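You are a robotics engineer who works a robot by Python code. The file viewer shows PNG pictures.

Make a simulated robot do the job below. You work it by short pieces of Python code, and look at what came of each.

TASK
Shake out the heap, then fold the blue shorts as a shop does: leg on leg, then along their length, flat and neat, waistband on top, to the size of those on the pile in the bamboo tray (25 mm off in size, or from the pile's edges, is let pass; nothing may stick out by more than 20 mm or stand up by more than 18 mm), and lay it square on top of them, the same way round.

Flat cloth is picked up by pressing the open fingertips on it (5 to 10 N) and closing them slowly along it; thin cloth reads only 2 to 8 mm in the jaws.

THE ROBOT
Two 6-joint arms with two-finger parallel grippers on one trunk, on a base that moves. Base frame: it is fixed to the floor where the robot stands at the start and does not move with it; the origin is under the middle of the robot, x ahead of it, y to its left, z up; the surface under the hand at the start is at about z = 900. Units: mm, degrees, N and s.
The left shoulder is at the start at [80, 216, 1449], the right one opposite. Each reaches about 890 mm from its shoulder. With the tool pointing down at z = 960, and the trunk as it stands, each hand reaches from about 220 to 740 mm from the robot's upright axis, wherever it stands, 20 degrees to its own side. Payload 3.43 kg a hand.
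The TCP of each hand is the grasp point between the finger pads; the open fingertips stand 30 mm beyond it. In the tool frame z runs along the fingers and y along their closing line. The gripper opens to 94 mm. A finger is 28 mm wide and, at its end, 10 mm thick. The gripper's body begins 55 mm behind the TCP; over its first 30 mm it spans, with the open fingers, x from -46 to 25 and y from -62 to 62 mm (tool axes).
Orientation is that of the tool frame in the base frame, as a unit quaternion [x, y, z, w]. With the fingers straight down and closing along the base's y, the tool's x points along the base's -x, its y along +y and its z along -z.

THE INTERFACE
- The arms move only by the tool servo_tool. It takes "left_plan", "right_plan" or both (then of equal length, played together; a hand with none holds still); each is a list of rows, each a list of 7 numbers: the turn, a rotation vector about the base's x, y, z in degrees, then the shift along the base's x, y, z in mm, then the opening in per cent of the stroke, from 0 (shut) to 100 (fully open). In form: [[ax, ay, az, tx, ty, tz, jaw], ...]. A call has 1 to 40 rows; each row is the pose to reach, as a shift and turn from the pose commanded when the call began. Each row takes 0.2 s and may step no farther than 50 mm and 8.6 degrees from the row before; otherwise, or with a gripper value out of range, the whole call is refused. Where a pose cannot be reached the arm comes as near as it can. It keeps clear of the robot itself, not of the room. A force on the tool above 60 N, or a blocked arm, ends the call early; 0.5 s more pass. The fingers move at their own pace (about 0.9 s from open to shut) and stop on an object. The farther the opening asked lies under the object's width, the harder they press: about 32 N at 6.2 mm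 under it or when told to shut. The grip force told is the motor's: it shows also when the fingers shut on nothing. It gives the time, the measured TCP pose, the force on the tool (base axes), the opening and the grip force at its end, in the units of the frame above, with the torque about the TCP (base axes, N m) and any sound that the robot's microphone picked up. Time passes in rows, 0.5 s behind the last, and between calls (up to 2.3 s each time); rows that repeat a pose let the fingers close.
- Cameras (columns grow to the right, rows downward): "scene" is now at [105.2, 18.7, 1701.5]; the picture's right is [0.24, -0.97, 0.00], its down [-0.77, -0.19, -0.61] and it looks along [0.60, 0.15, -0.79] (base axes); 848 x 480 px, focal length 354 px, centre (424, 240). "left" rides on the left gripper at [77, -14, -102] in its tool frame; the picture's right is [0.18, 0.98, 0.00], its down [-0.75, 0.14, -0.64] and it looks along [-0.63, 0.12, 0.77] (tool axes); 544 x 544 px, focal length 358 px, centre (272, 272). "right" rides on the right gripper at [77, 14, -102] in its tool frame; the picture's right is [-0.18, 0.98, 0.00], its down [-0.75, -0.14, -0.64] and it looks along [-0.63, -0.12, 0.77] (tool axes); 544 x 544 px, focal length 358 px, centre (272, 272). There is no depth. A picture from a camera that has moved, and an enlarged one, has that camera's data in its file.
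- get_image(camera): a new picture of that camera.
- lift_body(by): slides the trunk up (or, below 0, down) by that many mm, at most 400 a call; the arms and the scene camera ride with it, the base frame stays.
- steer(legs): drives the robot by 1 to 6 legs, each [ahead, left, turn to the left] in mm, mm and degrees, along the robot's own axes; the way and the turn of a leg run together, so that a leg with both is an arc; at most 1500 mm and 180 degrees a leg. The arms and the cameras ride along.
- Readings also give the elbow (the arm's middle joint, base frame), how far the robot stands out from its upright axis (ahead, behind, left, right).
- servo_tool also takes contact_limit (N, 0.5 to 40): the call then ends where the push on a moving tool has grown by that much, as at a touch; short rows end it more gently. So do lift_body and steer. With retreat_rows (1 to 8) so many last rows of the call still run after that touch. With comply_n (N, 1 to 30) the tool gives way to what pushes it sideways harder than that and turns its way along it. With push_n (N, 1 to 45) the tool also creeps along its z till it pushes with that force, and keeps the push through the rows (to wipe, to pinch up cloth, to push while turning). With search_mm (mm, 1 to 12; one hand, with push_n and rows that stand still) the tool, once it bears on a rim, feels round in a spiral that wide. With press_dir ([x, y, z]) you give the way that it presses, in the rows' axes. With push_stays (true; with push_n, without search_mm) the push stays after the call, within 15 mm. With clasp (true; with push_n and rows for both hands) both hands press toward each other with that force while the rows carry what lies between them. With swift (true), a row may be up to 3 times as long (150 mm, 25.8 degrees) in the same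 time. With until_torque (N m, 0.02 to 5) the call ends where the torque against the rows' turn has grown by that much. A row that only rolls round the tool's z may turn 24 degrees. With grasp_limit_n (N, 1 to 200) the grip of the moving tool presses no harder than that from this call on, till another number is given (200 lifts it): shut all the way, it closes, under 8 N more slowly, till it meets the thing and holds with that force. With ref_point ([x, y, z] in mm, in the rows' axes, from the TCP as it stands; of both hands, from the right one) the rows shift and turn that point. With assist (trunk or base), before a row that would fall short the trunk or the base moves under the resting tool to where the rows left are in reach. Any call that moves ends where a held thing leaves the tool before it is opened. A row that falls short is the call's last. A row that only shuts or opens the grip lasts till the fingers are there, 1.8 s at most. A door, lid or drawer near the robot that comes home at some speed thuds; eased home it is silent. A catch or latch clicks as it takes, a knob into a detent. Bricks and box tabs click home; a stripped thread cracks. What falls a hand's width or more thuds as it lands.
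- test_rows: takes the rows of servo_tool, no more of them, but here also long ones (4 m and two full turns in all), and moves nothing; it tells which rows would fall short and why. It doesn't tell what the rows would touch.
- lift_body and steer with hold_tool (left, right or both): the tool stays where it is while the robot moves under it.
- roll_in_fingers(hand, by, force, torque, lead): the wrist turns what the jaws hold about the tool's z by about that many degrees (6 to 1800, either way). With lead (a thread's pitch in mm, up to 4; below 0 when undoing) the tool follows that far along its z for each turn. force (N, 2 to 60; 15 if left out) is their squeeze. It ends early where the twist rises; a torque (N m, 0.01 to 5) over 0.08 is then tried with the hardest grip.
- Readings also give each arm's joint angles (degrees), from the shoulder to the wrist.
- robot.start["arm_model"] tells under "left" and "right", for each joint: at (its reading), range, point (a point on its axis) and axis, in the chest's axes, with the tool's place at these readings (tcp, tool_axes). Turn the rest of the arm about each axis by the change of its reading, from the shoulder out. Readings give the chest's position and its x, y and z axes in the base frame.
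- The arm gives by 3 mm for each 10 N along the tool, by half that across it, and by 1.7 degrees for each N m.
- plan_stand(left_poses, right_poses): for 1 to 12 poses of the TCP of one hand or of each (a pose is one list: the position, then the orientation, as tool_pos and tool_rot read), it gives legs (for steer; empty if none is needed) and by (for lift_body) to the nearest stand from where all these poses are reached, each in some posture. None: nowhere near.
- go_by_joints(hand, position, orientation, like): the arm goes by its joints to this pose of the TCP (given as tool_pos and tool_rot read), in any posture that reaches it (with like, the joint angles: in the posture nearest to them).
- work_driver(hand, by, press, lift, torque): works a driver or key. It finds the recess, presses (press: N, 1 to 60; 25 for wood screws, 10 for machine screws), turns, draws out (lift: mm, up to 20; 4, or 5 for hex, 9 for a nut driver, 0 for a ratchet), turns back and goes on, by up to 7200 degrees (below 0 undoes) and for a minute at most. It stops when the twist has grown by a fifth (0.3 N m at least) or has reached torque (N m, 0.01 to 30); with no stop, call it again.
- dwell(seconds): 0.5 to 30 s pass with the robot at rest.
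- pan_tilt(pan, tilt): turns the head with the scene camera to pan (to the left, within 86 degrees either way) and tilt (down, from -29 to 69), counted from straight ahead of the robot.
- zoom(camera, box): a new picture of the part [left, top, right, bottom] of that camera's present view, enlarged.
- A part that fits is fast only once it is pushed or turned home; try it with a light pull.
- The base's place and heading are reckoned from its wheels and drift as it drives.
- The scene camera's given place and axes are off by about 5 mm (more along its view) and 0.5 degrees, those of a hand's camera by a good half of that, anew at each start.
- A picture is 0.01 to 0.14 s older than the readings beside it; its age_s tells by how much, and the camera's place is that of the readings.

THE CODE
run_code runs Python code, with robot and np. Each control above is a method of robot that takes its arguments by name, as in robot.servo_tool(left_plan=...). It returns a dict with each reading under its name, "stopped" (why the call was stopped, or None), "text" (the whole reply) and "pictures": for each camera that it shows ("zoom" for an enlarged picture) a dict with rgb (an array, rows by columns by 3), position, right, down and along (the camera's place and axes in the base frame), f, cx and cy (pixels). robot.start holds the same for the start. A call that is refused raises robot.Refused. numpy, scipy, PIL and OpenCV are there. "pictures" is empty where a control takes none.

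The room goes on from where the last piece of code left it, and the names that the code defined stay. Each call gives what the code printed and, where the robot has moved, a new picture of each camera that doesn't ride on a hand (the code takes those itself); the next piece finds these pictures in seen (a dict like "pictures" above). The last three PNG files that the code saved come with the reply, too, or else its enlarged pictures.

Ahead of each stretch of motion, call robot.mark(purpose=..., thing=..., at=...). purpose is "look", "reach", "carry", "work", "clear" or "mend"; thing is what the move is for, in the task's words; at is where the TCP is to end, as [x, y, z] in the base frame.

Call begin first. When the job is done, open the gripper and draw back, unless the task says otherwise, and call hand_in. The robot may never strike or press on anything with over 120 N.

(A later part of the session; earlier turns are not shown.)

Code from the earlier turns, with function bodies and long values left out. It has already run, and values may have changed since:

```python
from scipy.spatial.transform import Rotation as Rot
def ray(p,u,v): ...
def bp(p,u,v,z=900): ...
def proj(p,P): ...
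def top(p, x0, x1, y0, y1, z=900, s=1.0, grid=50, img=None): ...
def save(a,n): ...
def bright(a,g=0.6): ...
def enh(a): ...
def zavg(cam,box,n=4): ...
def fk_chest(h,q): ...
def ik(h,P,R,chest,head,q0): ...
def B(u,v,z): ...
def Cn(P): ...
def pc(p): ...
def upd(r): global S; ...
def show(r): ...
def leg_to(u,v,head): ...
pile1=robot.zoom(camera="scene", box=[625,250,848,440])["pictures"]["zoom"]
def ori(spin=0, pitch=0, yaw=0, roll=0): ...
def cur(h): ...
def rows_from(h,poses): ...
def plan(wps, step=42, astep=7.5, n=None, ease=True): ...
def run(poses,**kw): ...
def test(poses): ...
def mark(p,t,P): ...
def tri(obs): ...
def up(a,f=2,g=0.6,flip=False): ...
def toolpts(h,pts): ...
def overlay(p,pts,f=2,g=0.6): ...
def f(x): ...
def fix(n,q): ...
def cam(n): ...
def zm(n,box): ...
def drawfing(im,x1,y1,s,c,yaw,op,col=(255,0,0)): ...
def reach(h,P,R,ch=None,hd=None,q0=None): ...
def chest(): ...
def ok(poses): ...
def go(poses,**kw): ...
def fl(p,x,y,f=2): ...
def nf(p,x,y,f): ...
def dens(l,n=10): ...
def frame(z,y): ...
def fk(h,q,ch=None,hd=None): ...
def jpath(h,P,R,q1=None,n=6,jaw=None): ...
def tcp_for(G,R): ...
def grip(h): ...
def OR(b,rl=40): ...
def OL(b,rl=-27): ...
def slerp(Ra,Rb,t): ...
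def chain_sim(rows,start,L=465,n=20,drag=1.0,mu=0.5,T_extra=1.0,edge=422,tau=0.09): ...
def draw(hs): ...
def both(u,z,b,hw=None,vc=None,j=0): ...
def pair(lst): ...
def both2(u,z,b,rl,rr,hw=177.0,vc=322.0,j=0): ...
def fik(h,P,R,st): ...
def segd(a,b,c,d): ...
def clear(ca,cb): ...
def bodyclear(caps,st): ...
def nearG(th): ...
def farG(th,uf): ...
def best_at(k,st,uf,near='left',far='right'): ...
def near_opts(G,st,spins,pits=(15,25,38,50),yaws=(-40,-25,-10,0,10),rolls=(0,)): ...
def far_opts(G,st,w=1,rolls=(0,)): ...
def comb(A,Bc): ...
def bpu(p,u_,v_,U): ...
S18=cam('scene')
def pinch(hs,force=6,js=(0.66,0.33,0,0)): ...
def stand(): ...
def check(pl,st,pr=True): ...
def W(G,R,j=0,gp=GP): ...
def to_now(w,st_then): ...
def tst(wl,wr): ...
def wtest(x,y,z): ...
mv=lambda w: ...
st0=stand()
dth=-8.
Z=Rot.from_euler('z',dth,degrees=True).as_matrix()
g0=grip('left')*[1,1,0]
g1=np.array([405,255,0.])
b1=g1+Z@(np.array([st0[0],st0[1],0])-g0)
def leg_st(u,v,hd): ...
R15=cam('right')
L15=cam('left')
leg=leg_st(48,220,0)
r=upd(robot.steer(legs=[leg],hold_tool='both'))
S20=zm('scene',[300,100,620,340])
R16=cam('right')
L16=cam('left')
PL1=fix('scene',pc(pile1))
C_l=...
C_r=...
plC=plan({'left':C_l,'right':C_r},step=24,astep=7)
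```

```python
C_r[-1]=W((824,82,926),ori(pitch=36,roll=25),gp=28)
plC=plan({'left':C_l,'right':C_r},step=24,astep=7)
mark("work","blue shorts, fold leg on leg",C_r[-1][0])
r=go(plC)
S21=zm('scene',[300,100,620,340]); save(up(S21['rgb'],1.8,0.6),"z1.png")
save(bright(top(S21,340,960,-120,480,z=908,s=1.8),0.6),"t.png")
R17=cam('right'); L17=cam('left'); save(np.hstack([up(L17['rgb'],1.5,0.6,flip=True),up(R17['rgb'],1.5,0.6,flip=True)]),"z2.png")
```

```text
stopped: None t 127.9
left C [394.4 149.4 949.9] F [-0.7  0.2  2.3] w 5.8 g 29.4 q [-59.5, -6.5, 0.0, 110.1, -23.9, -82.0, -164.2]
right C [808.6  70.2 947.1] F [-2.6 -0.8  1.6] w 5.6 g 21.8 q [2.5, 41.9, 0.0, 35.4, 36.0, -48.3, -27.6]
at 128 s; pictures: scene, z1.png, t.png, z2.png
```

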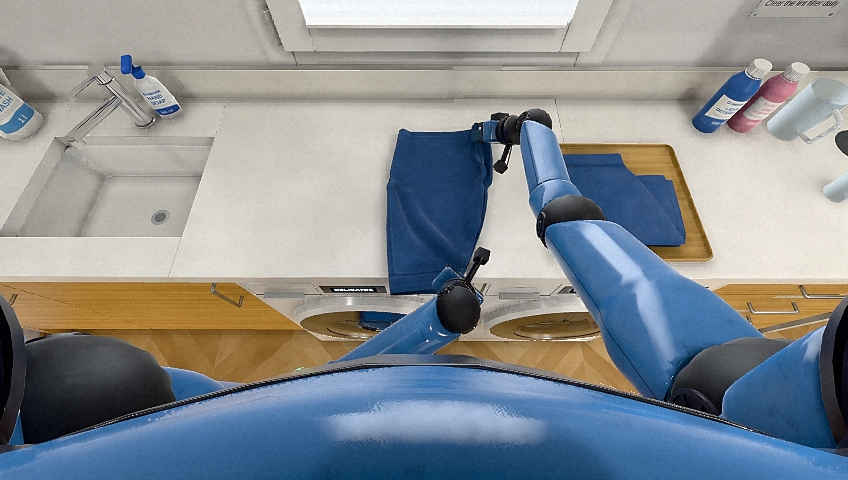

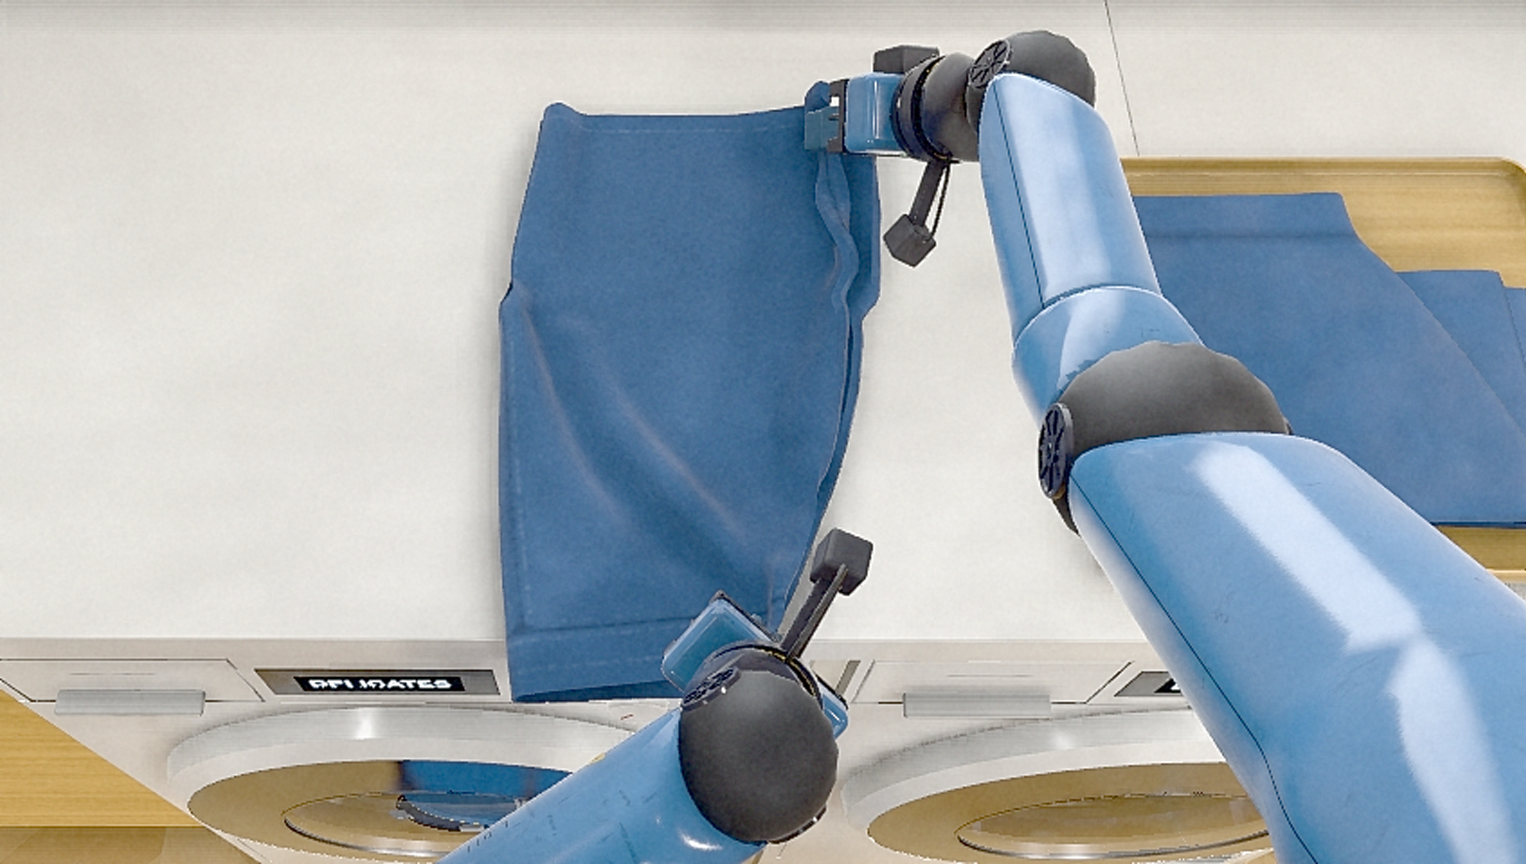

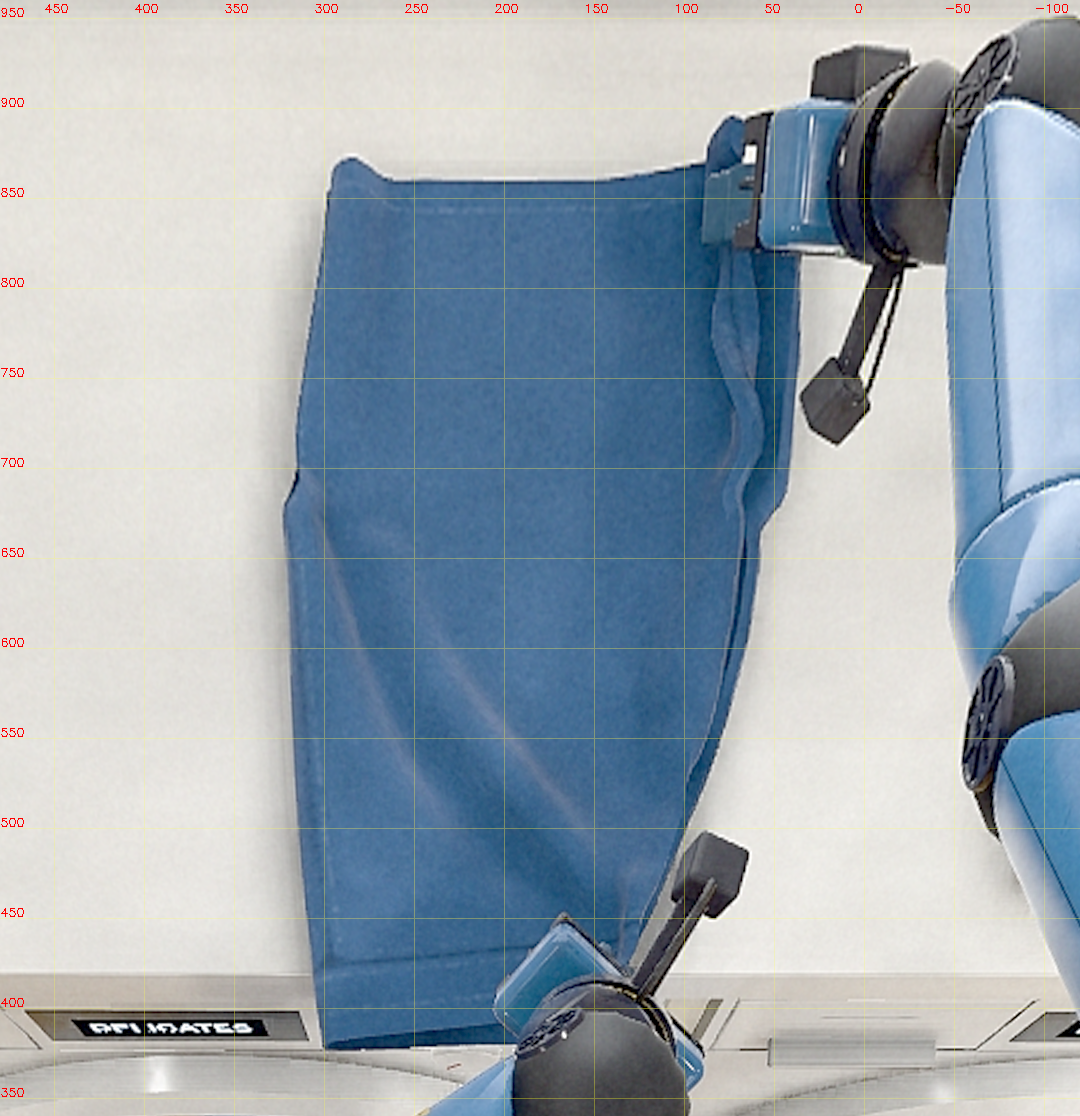

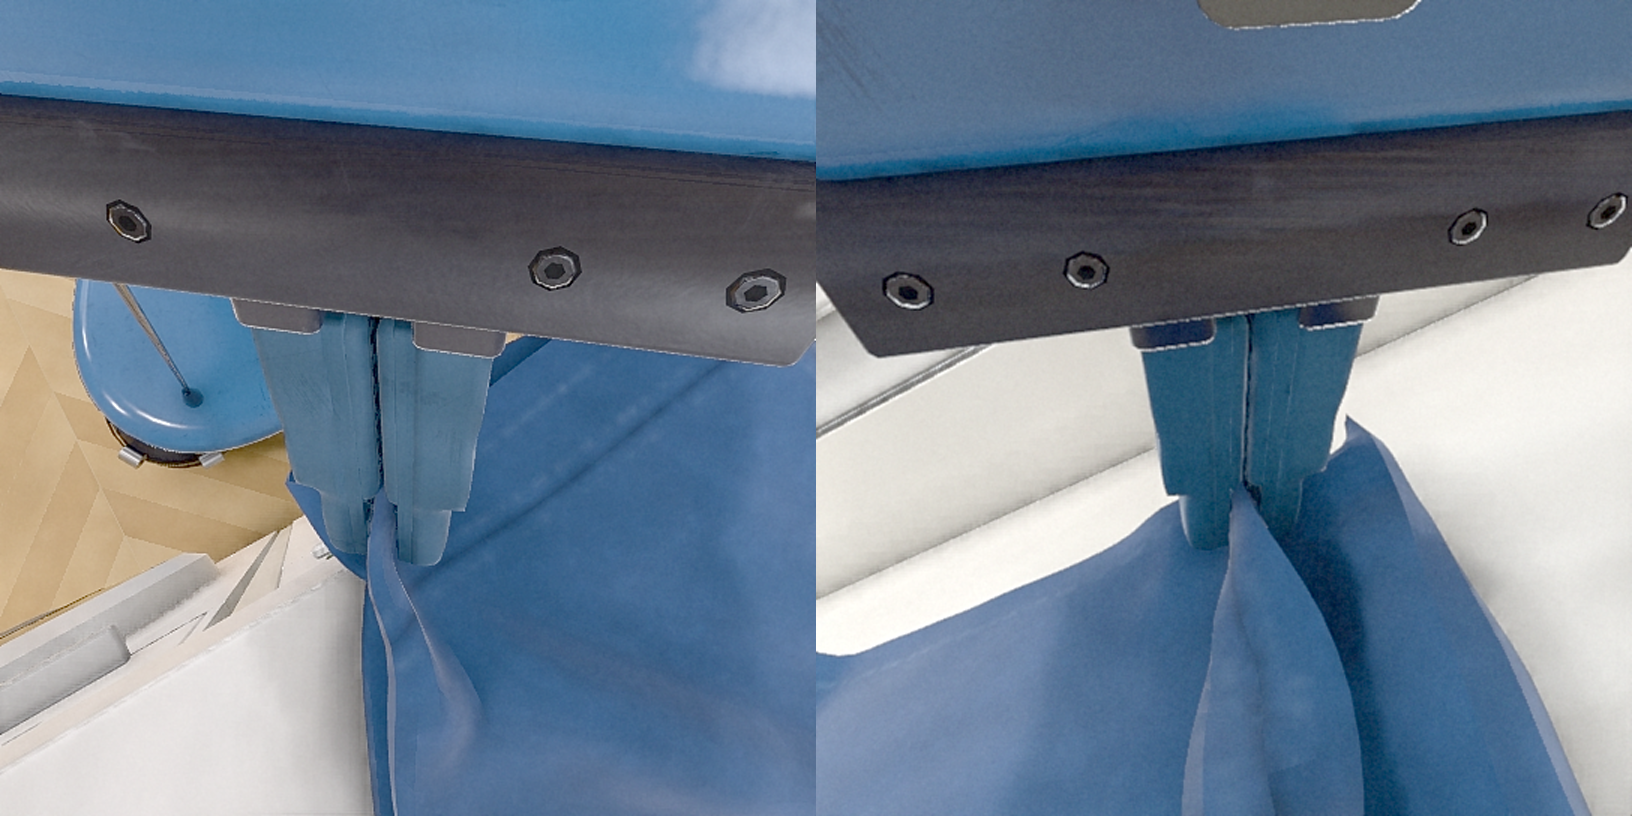

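```python
Pl_,Rl_=cur('left'); Pr_,Rr_=cur('right')
d=np.array([5,5,-4.])
rows={'left':[(Pl_+d,Rl_,0),(Pl_+d,Rl_,30)],'right':[(Pr_+[0,-2,-2],Rr_,0),(Pr_+[0,-2,-2],Rr_,42)]}
mark("clear","blue shorts, let go of the folded-over side",(740,10,1030))
wl=[(Pl_+d-38*Rl_[:,2]+[-8,0,-3],Rl_,32),((365,230,1010),ori(spin=-160,pitch=38,yaw=-10),45),((365,310,1000),ori(spin=-95,pitch=42,roll=-10),58)]
wr=[(Pr_+[0,-28,6],Rr_,45),((790,20,1000),ori(pitch=28,roll=15),55),((720,20,1030),ori(spin=30,pitch=22,roll=5),58)]
pl=plan({'left':wl,'right':wr},step=26,astep=7)
pl={h:rows[h]+[(a,b,max(j,rows[h][-1][2])) for a,b,j in pl[h]] for h in pl}
r=go(pl)
S22=zm('scene',[300,100,620,340]); save(up(S22['rgb'],1.8,0.6),"z1.png")
save(bright(top(S22,340,960,-120,480,z=908,s=1.8),0.6),"t.png")
R18=cam('right'); L18=cam('left'); save(np.hstack([up(L18['rgb'],1.5,0.6,flip=True),up(R18['rgb'],1.5,0.6,flip=True)]),"z2.png")
```

```text
left hand would fall short: row 3, 4, 5, 6 (row 3: the arm would meet the robot's body; short by 13.0 mm and 0.0 degrees; another posture of the arm reaches the last pose; with assist the robot looks for a place from which the rows are in reach)
Traceback (most recent call last):
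  File "code80", line 10, in <module>
    r=go(pl)
  File "code22", line 9, in go
    raise RuntimeError('not in reach')
RuntimeError: not in reach
at 128 s; pictures: scene
```

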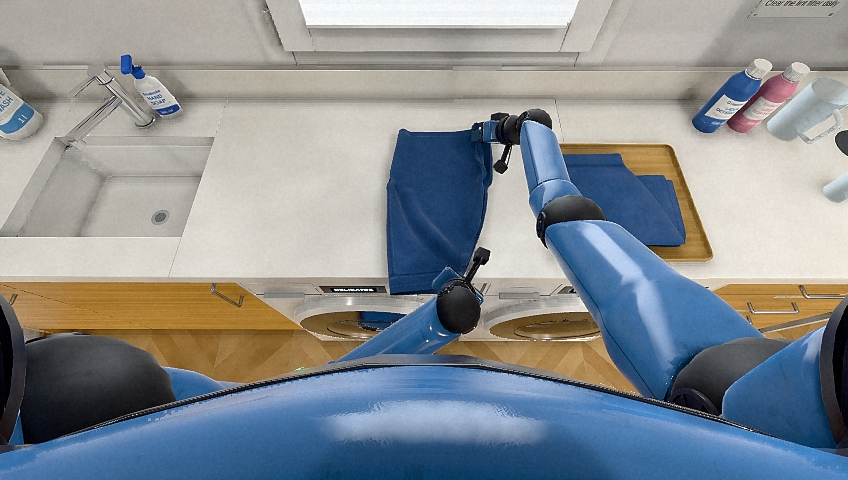

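```python
wl=[W((384,154,966),ori(spin=-200,pitch=22,yaw=-20),32),W((385,225,1000),ori(spin=-150,pitch=26,yaw=-18),45),W((380,310,990),ori(spin=-92,pitch=38,roll=-10),58)]
pl=plan({'left':wl,'right':wr},step=26,astep=7)
pl={h:rows[h]+[(a,b,max(j,rows[h][-1][2])) for a,b,j in pl[h]] for h in pl}
r=go(pl)
S22=zm('scene',[300,100,620,340]); save(up(S22['rgb'],1.8,0.6),"z1.png")
save(bright(top(S22,340,960,-120,480,z=908,s=1.8),0.6),"t.png")
R18=cam('right'); L18=cam('left'); save(np.hstack([up(L18['rgb'],1.5,0.6,flip=True),up(R18['rgb'],1.5,0.6,flip=True)]),"z2.png")
```

```text
stopped: None t 133.4
left C [ 368.9  313.4 1003.4] F [-0.1 -1.1  3. ] w 53.7 g 0.1 q [-37.1, -33.7, 0.0, 136.7, -14.1, -66.4, -57.0]
right C [ 719.9   20.1 1029.5] F [-0.1 -1.5  1.2] w 52.5 g 0.0 q [0.9, 28.2, 0.0, 81.5, 5.6, -87.7, -30.8]
at 133 s; pictures: scene, z1.png, t.png, z2.png
```

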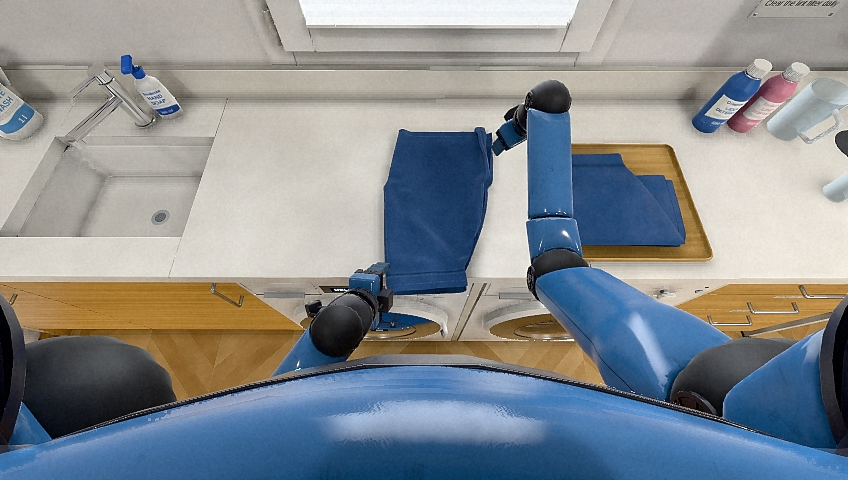

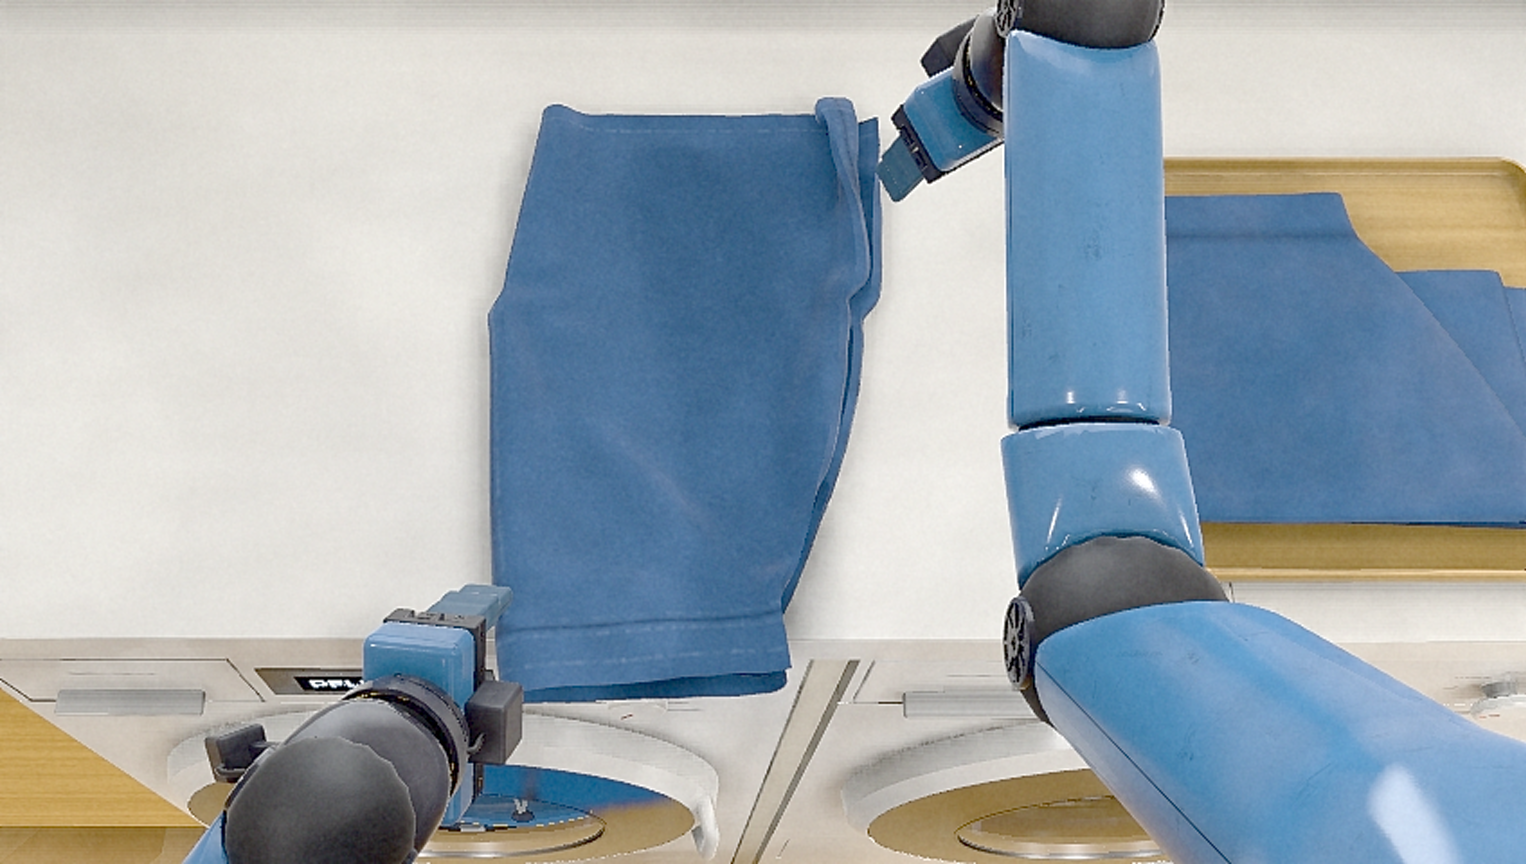

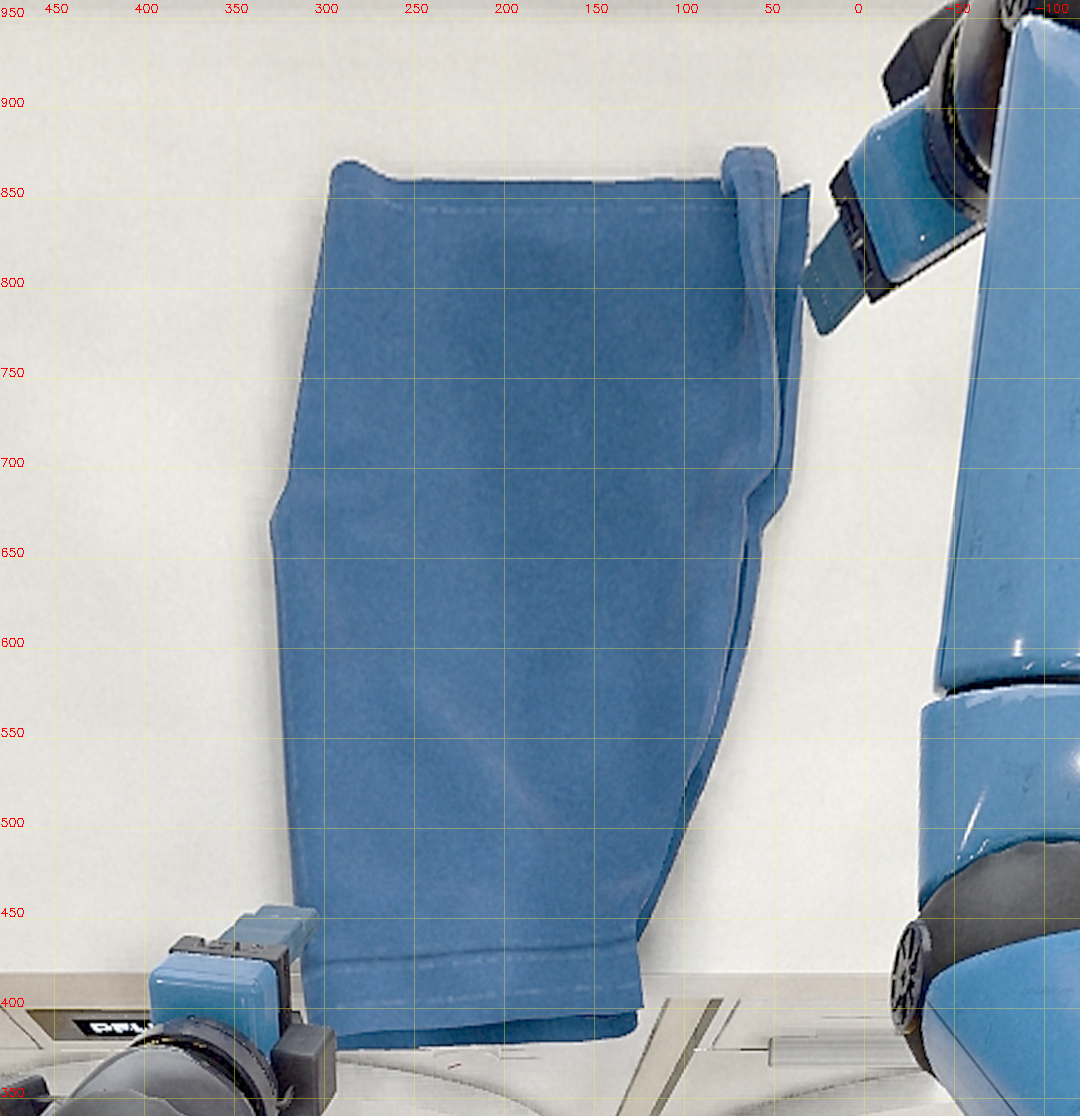

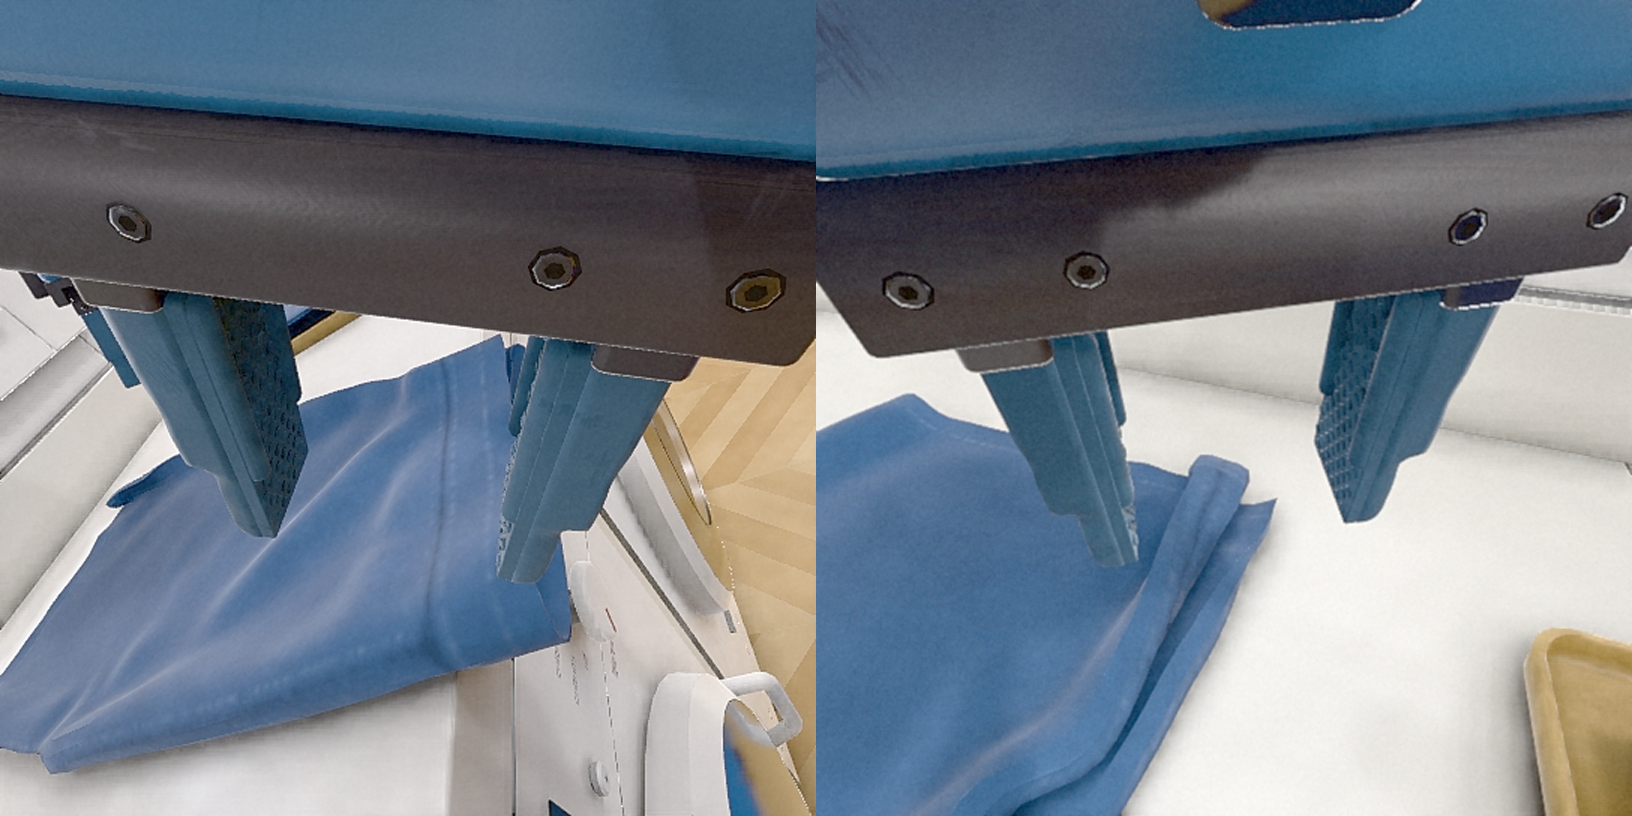

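```python
R18z=zm('right',[210,90,370,260]); save(up(R18z['rgb'],2,0.6,flip=True),"z1.png")
S22z=zm('scene',[455,115,505,190]); save(up(S22z['rgb'],2,0.6)[:,450:1250],"z2.png")
L18z=zm('left',[400,180,490,260]); save(up(L18z['rgb'],1.5,0.6,flip=True),"z3.png")
```

```text
at 133 s; pictures: z1.png, z2.png, z3.png
```

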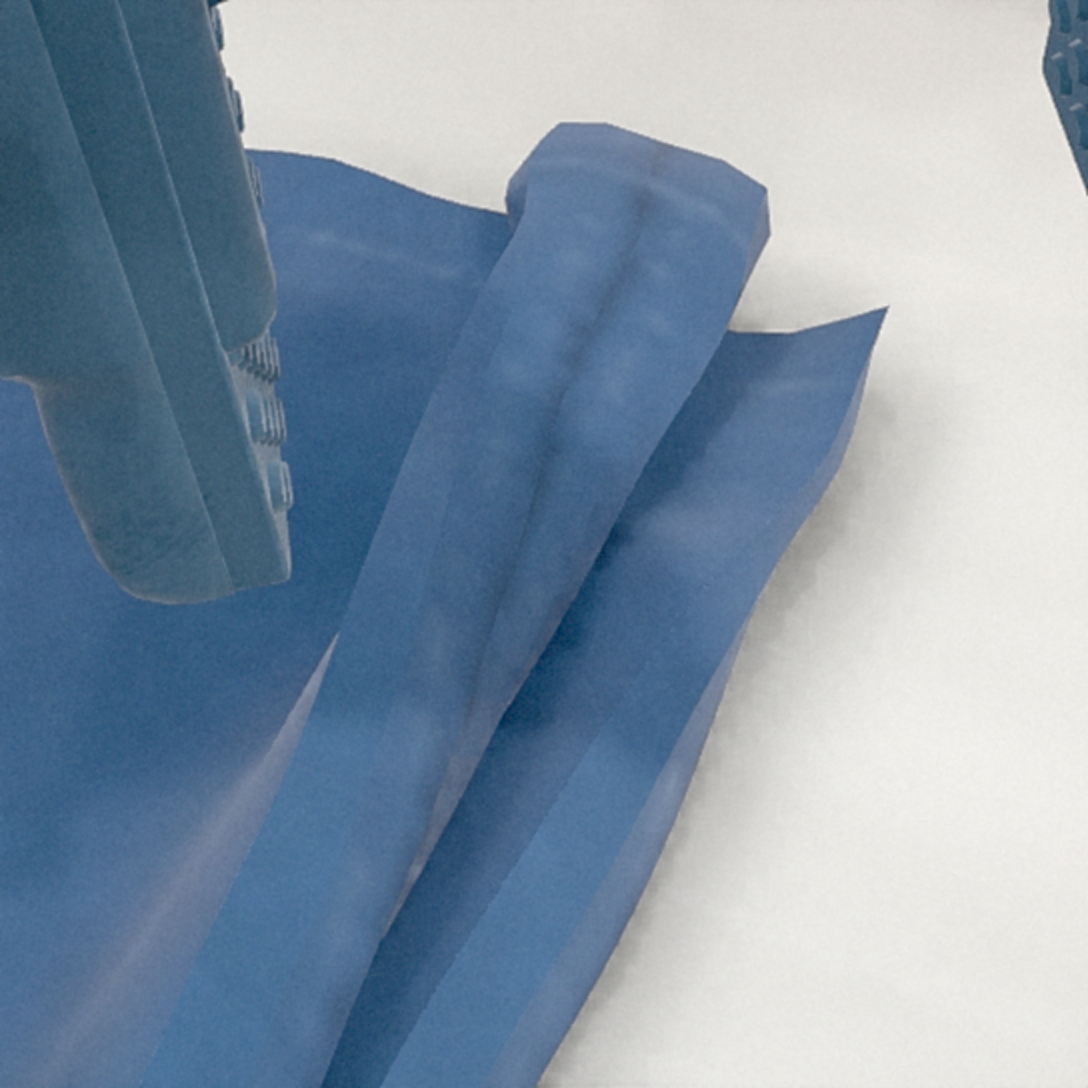

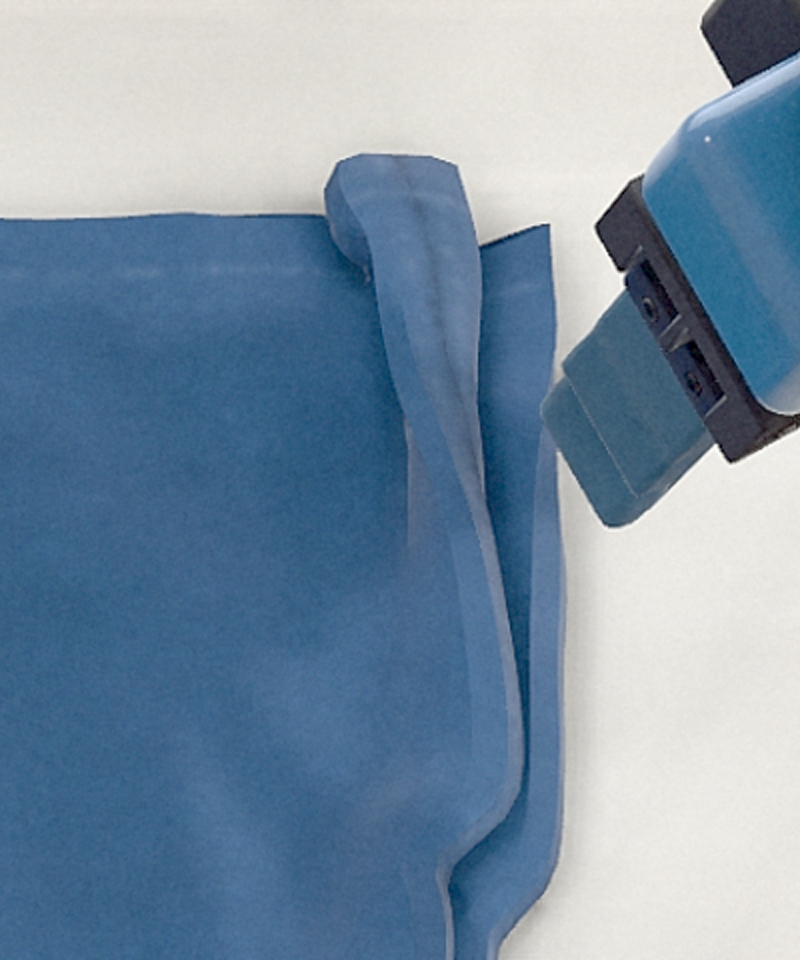

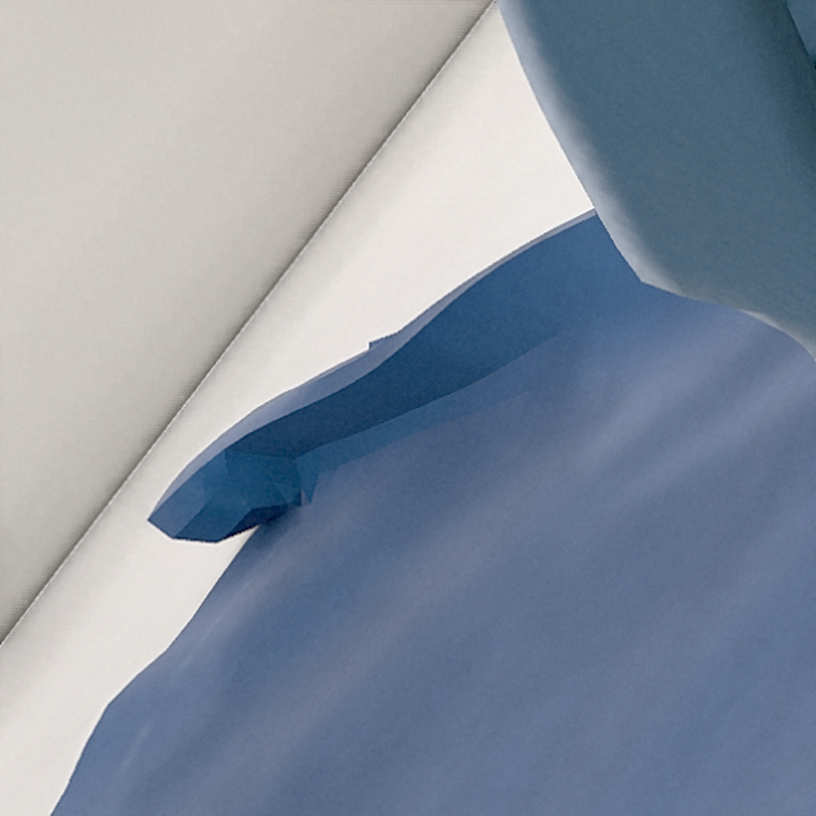

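```python
print(tri([fl(R18z,560,123),nf(S22z,450+360,154,2)]),tri([fl(R18z,888,307),nf(S22z,450+549,224,2)]),tri([fl(R18z,507,195),nf(S22z,450+326,195,2)]))
Rs=ori(pitch=38)
w=[W((800,85,985),ori(pitch=33,spin=10),0,29),W((836,108,940),Rs,0,29),W((842,104,920),Rs,0,29),W((842,82,920),Rs,0,29),W((842,62,923),Rs,0,29),W((840,44,934),Rs,0,29),W((815,25,975),ori(pitch=34),0,29),W((740,15,1010),ori(pitch=26,spin=25),20,29)]
pl=plan({'right':w},step=20,astep=6); print(len(pl['right']))
mark("mend","blue shorts, smooth the curled edge of the top leg",w[-1][0])
r=go(pl)
S23=zm('scene',[300,100,620,340]); save(bright(top(S23,340,960,-120,480,z=908,s=1.8),0.6),"t.png")
R19=cam('right'); save(up(R19['rgb'],2,0.6,flip=True),"z2.png")
```

```text
(array([848.4,  77.4, 936. ]), [array([-5.9,  7.3]), array([-2.6,  5.4])]) (array([846.4,  32.8, 919.4]), [array([-1.3,  1.5]), array([-0.7,  1.1])]) (array([846.3,  83.6, 925.1]), [array([-6.5,  9. ]), array([-2.7,  6.6])])
19
stopped: None t 137.6
left C [ 368.6  313.4 1003.3] F [-1.7 -0.8  2.8] w 53.7 g 0.1 q [-37.2, -33.7, 0.0, 136.7, -14.1, -66.4, -57.1]
right C [ 726.9   15.3 1036.4] F [-1.6 -0.9  1.6] w 19.0 g 0.0 q [-0.8, 27.2, 0.0, 83.4, -0.5, -84.5, -24.3]
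at 138 s; pictures: scene, t.png, z2.png
```

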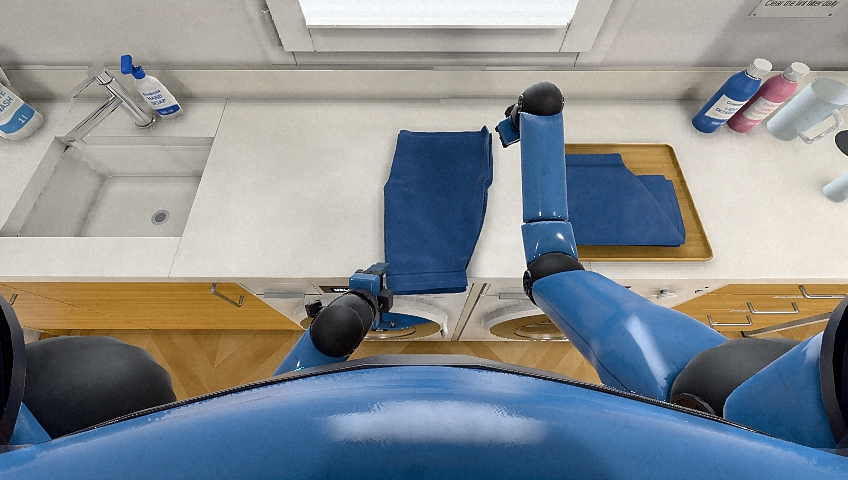

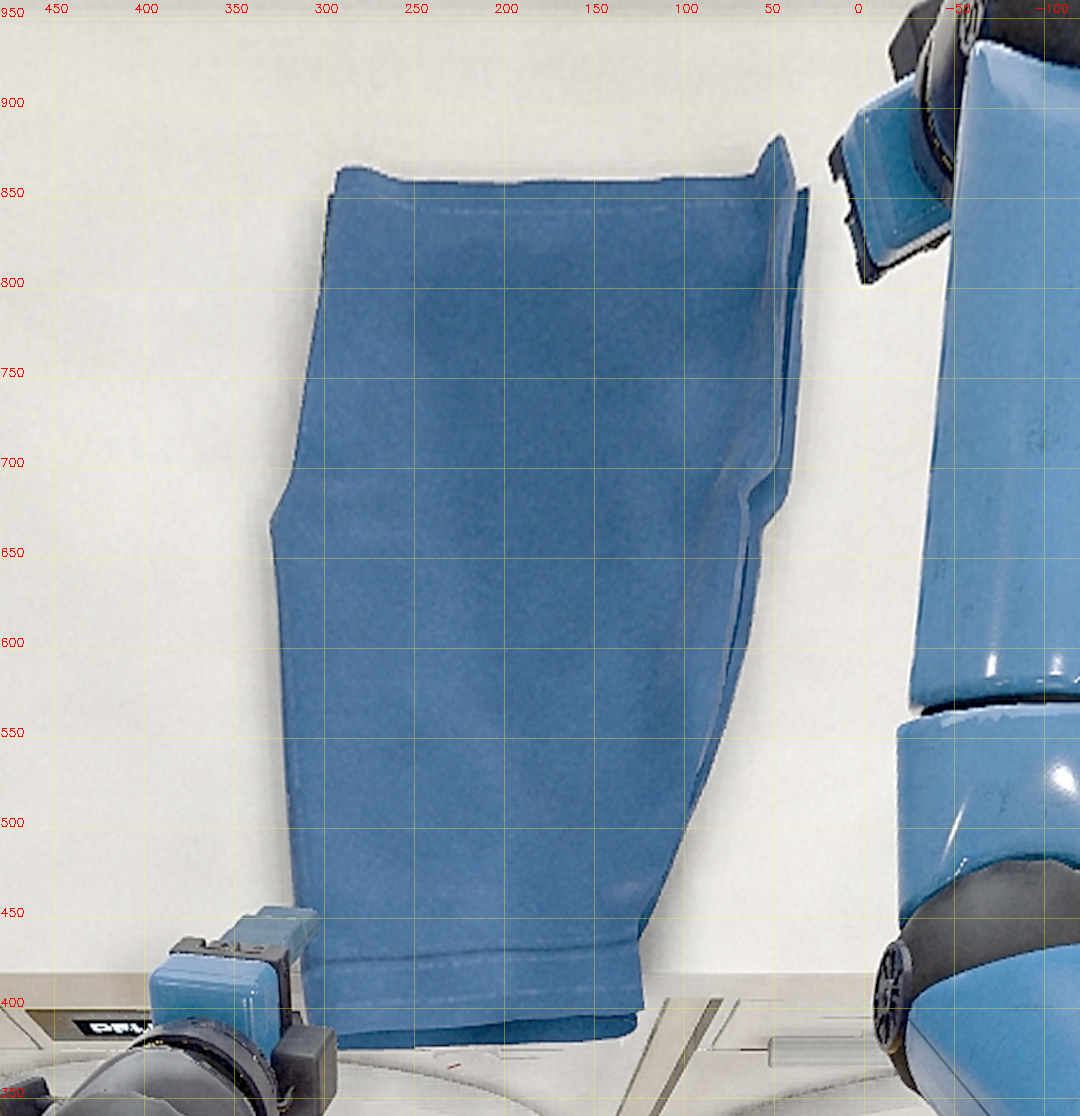

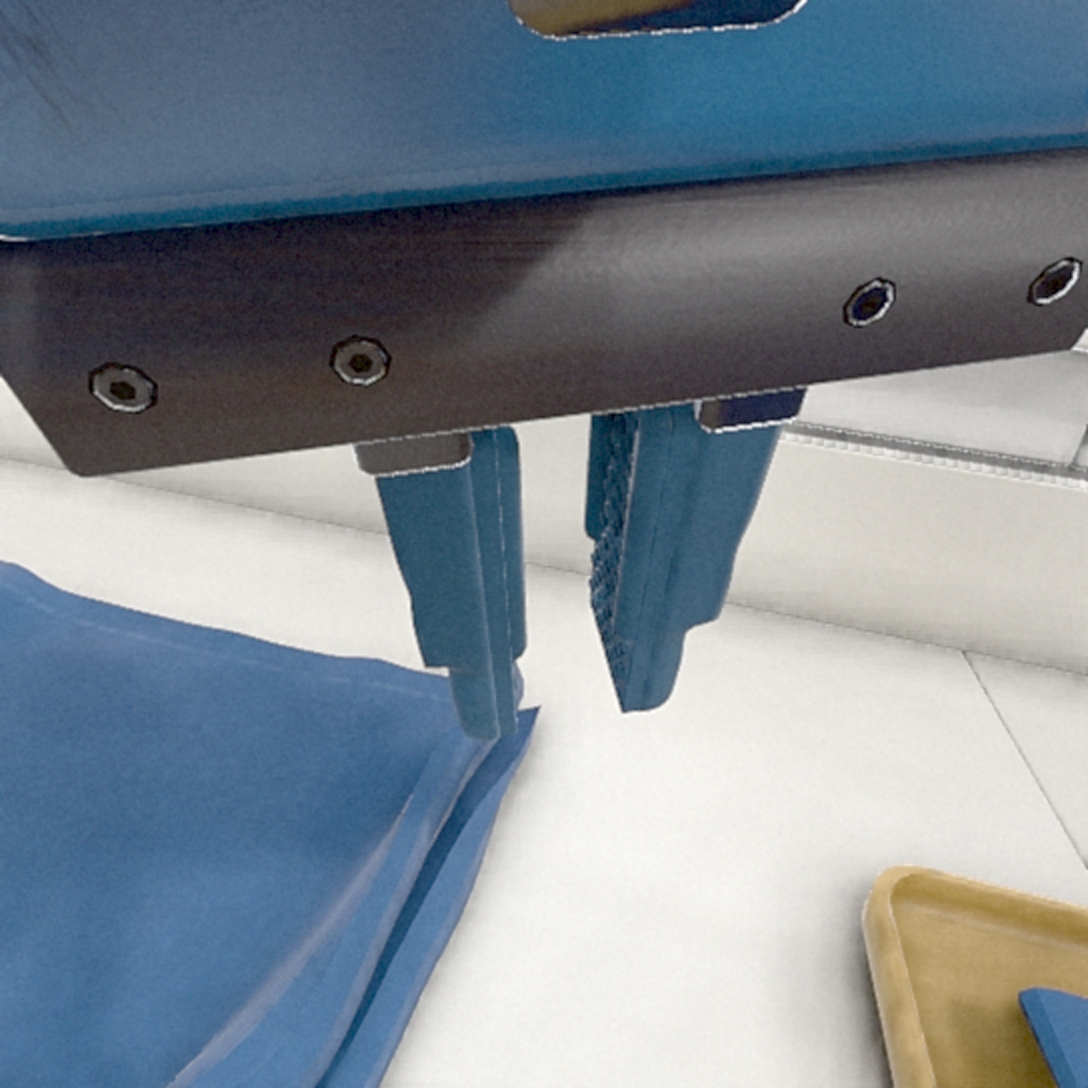

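```python
R19z=zm('right',[250,60,400,230]); save(up(R19z['rgb'],2,0.6,flip=True),"z1.png")
S23z=zm('scene',[455,115,505,190]); save(up(S23z['rgb'],2,0.6)[:,450:1250],"z2.png")
L19z=zm('left',[400,180,490,260]); save(up(L19z['rgb'],1.5,0.6,flip=True),"z3.png")
```

```text
at 138 s; pictures: z1.png, z2.png, z3.png
```

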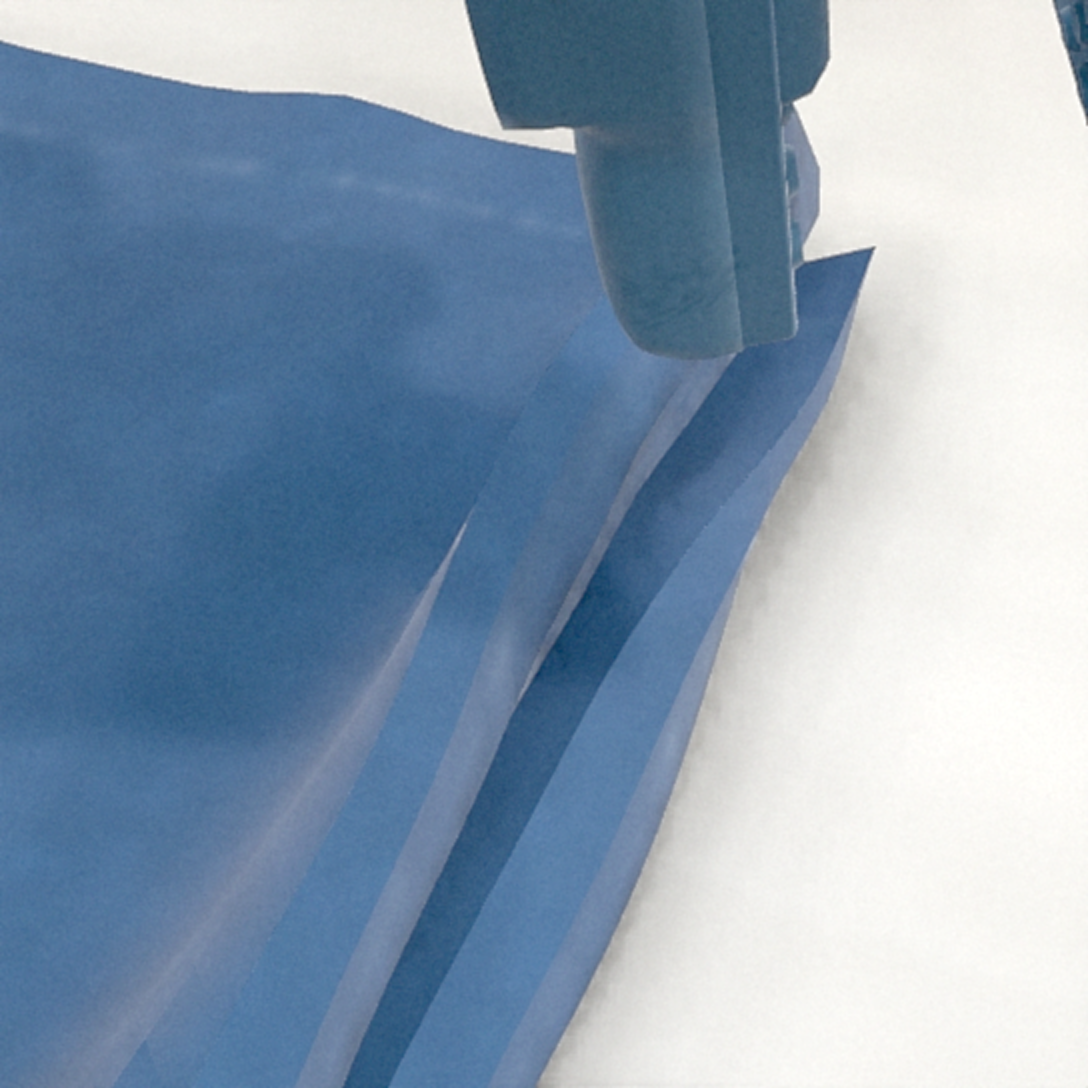

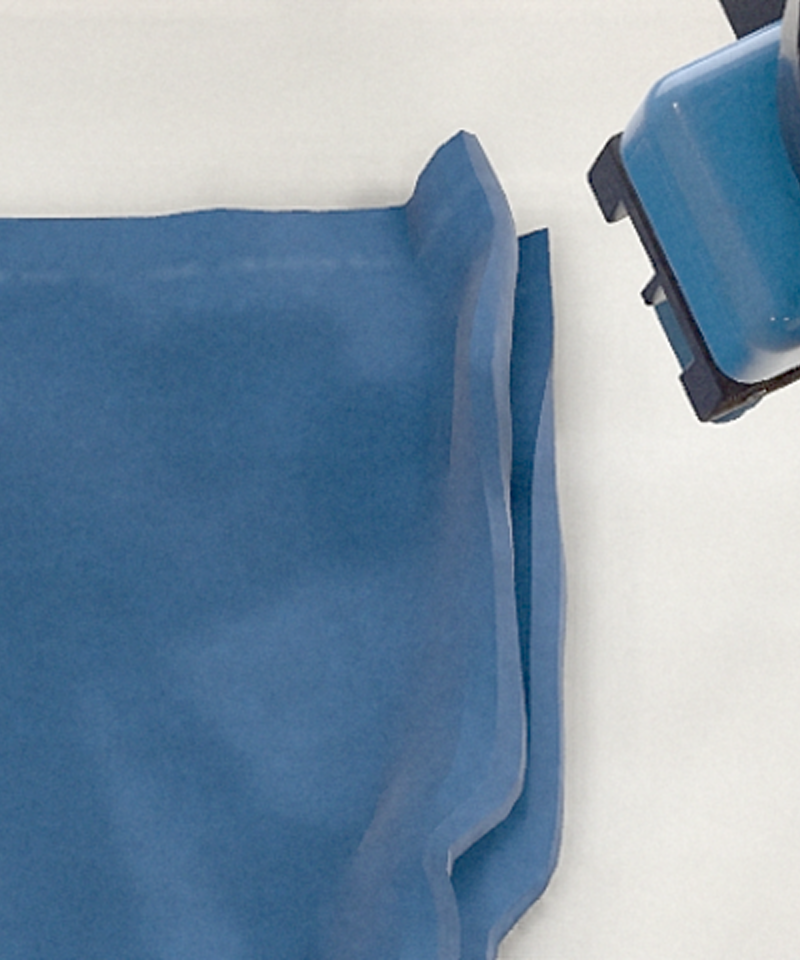

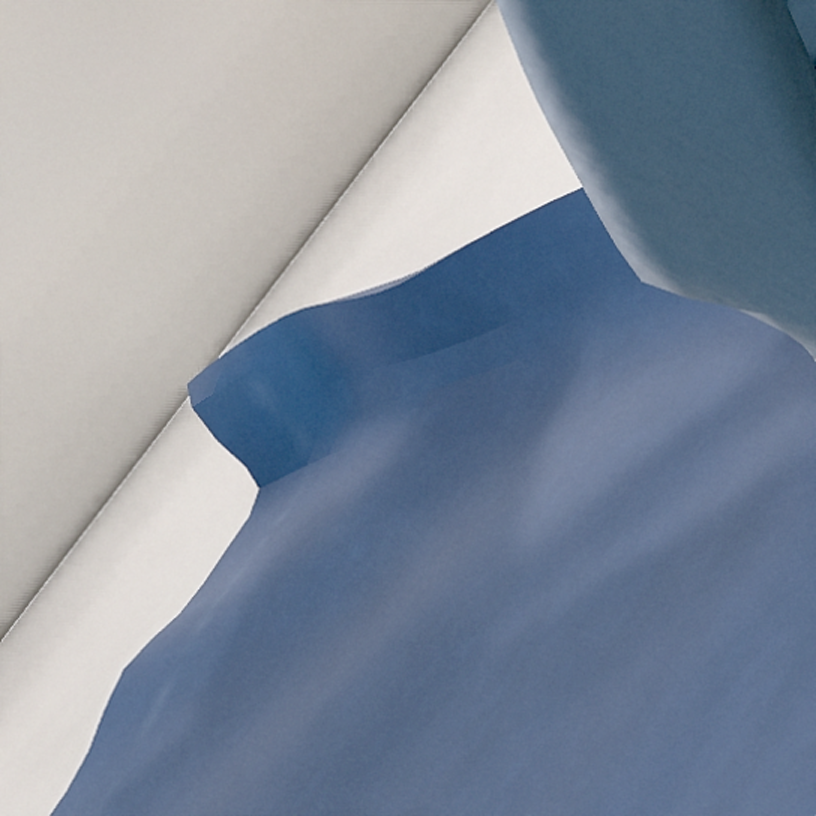

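```python
def ftop(p):
    im=top(p,-1200,700,-1200,1200,z=0,s=0.35,grid=200)
    xs=np.arange(700,-1200,-1/0.35); ys=np.arange(1200,-1200,-1/0.35); X,Y=np.meshgrid(xs,ys,indexing='ij')
    m=((np.stack([X,Y,0*X],-1)-p['position'])@p['along'])<=0
    im[m]=0; return im
save(bright(np.hstack([ftop(L16),ftop(L18)]),0.7),"t.png")
save(bright(np.hstack([ftop(L17),ftop(S18)]),0.7),"t2.png")
```

```text
at 138 s; pictures: t.png, t2.png
```

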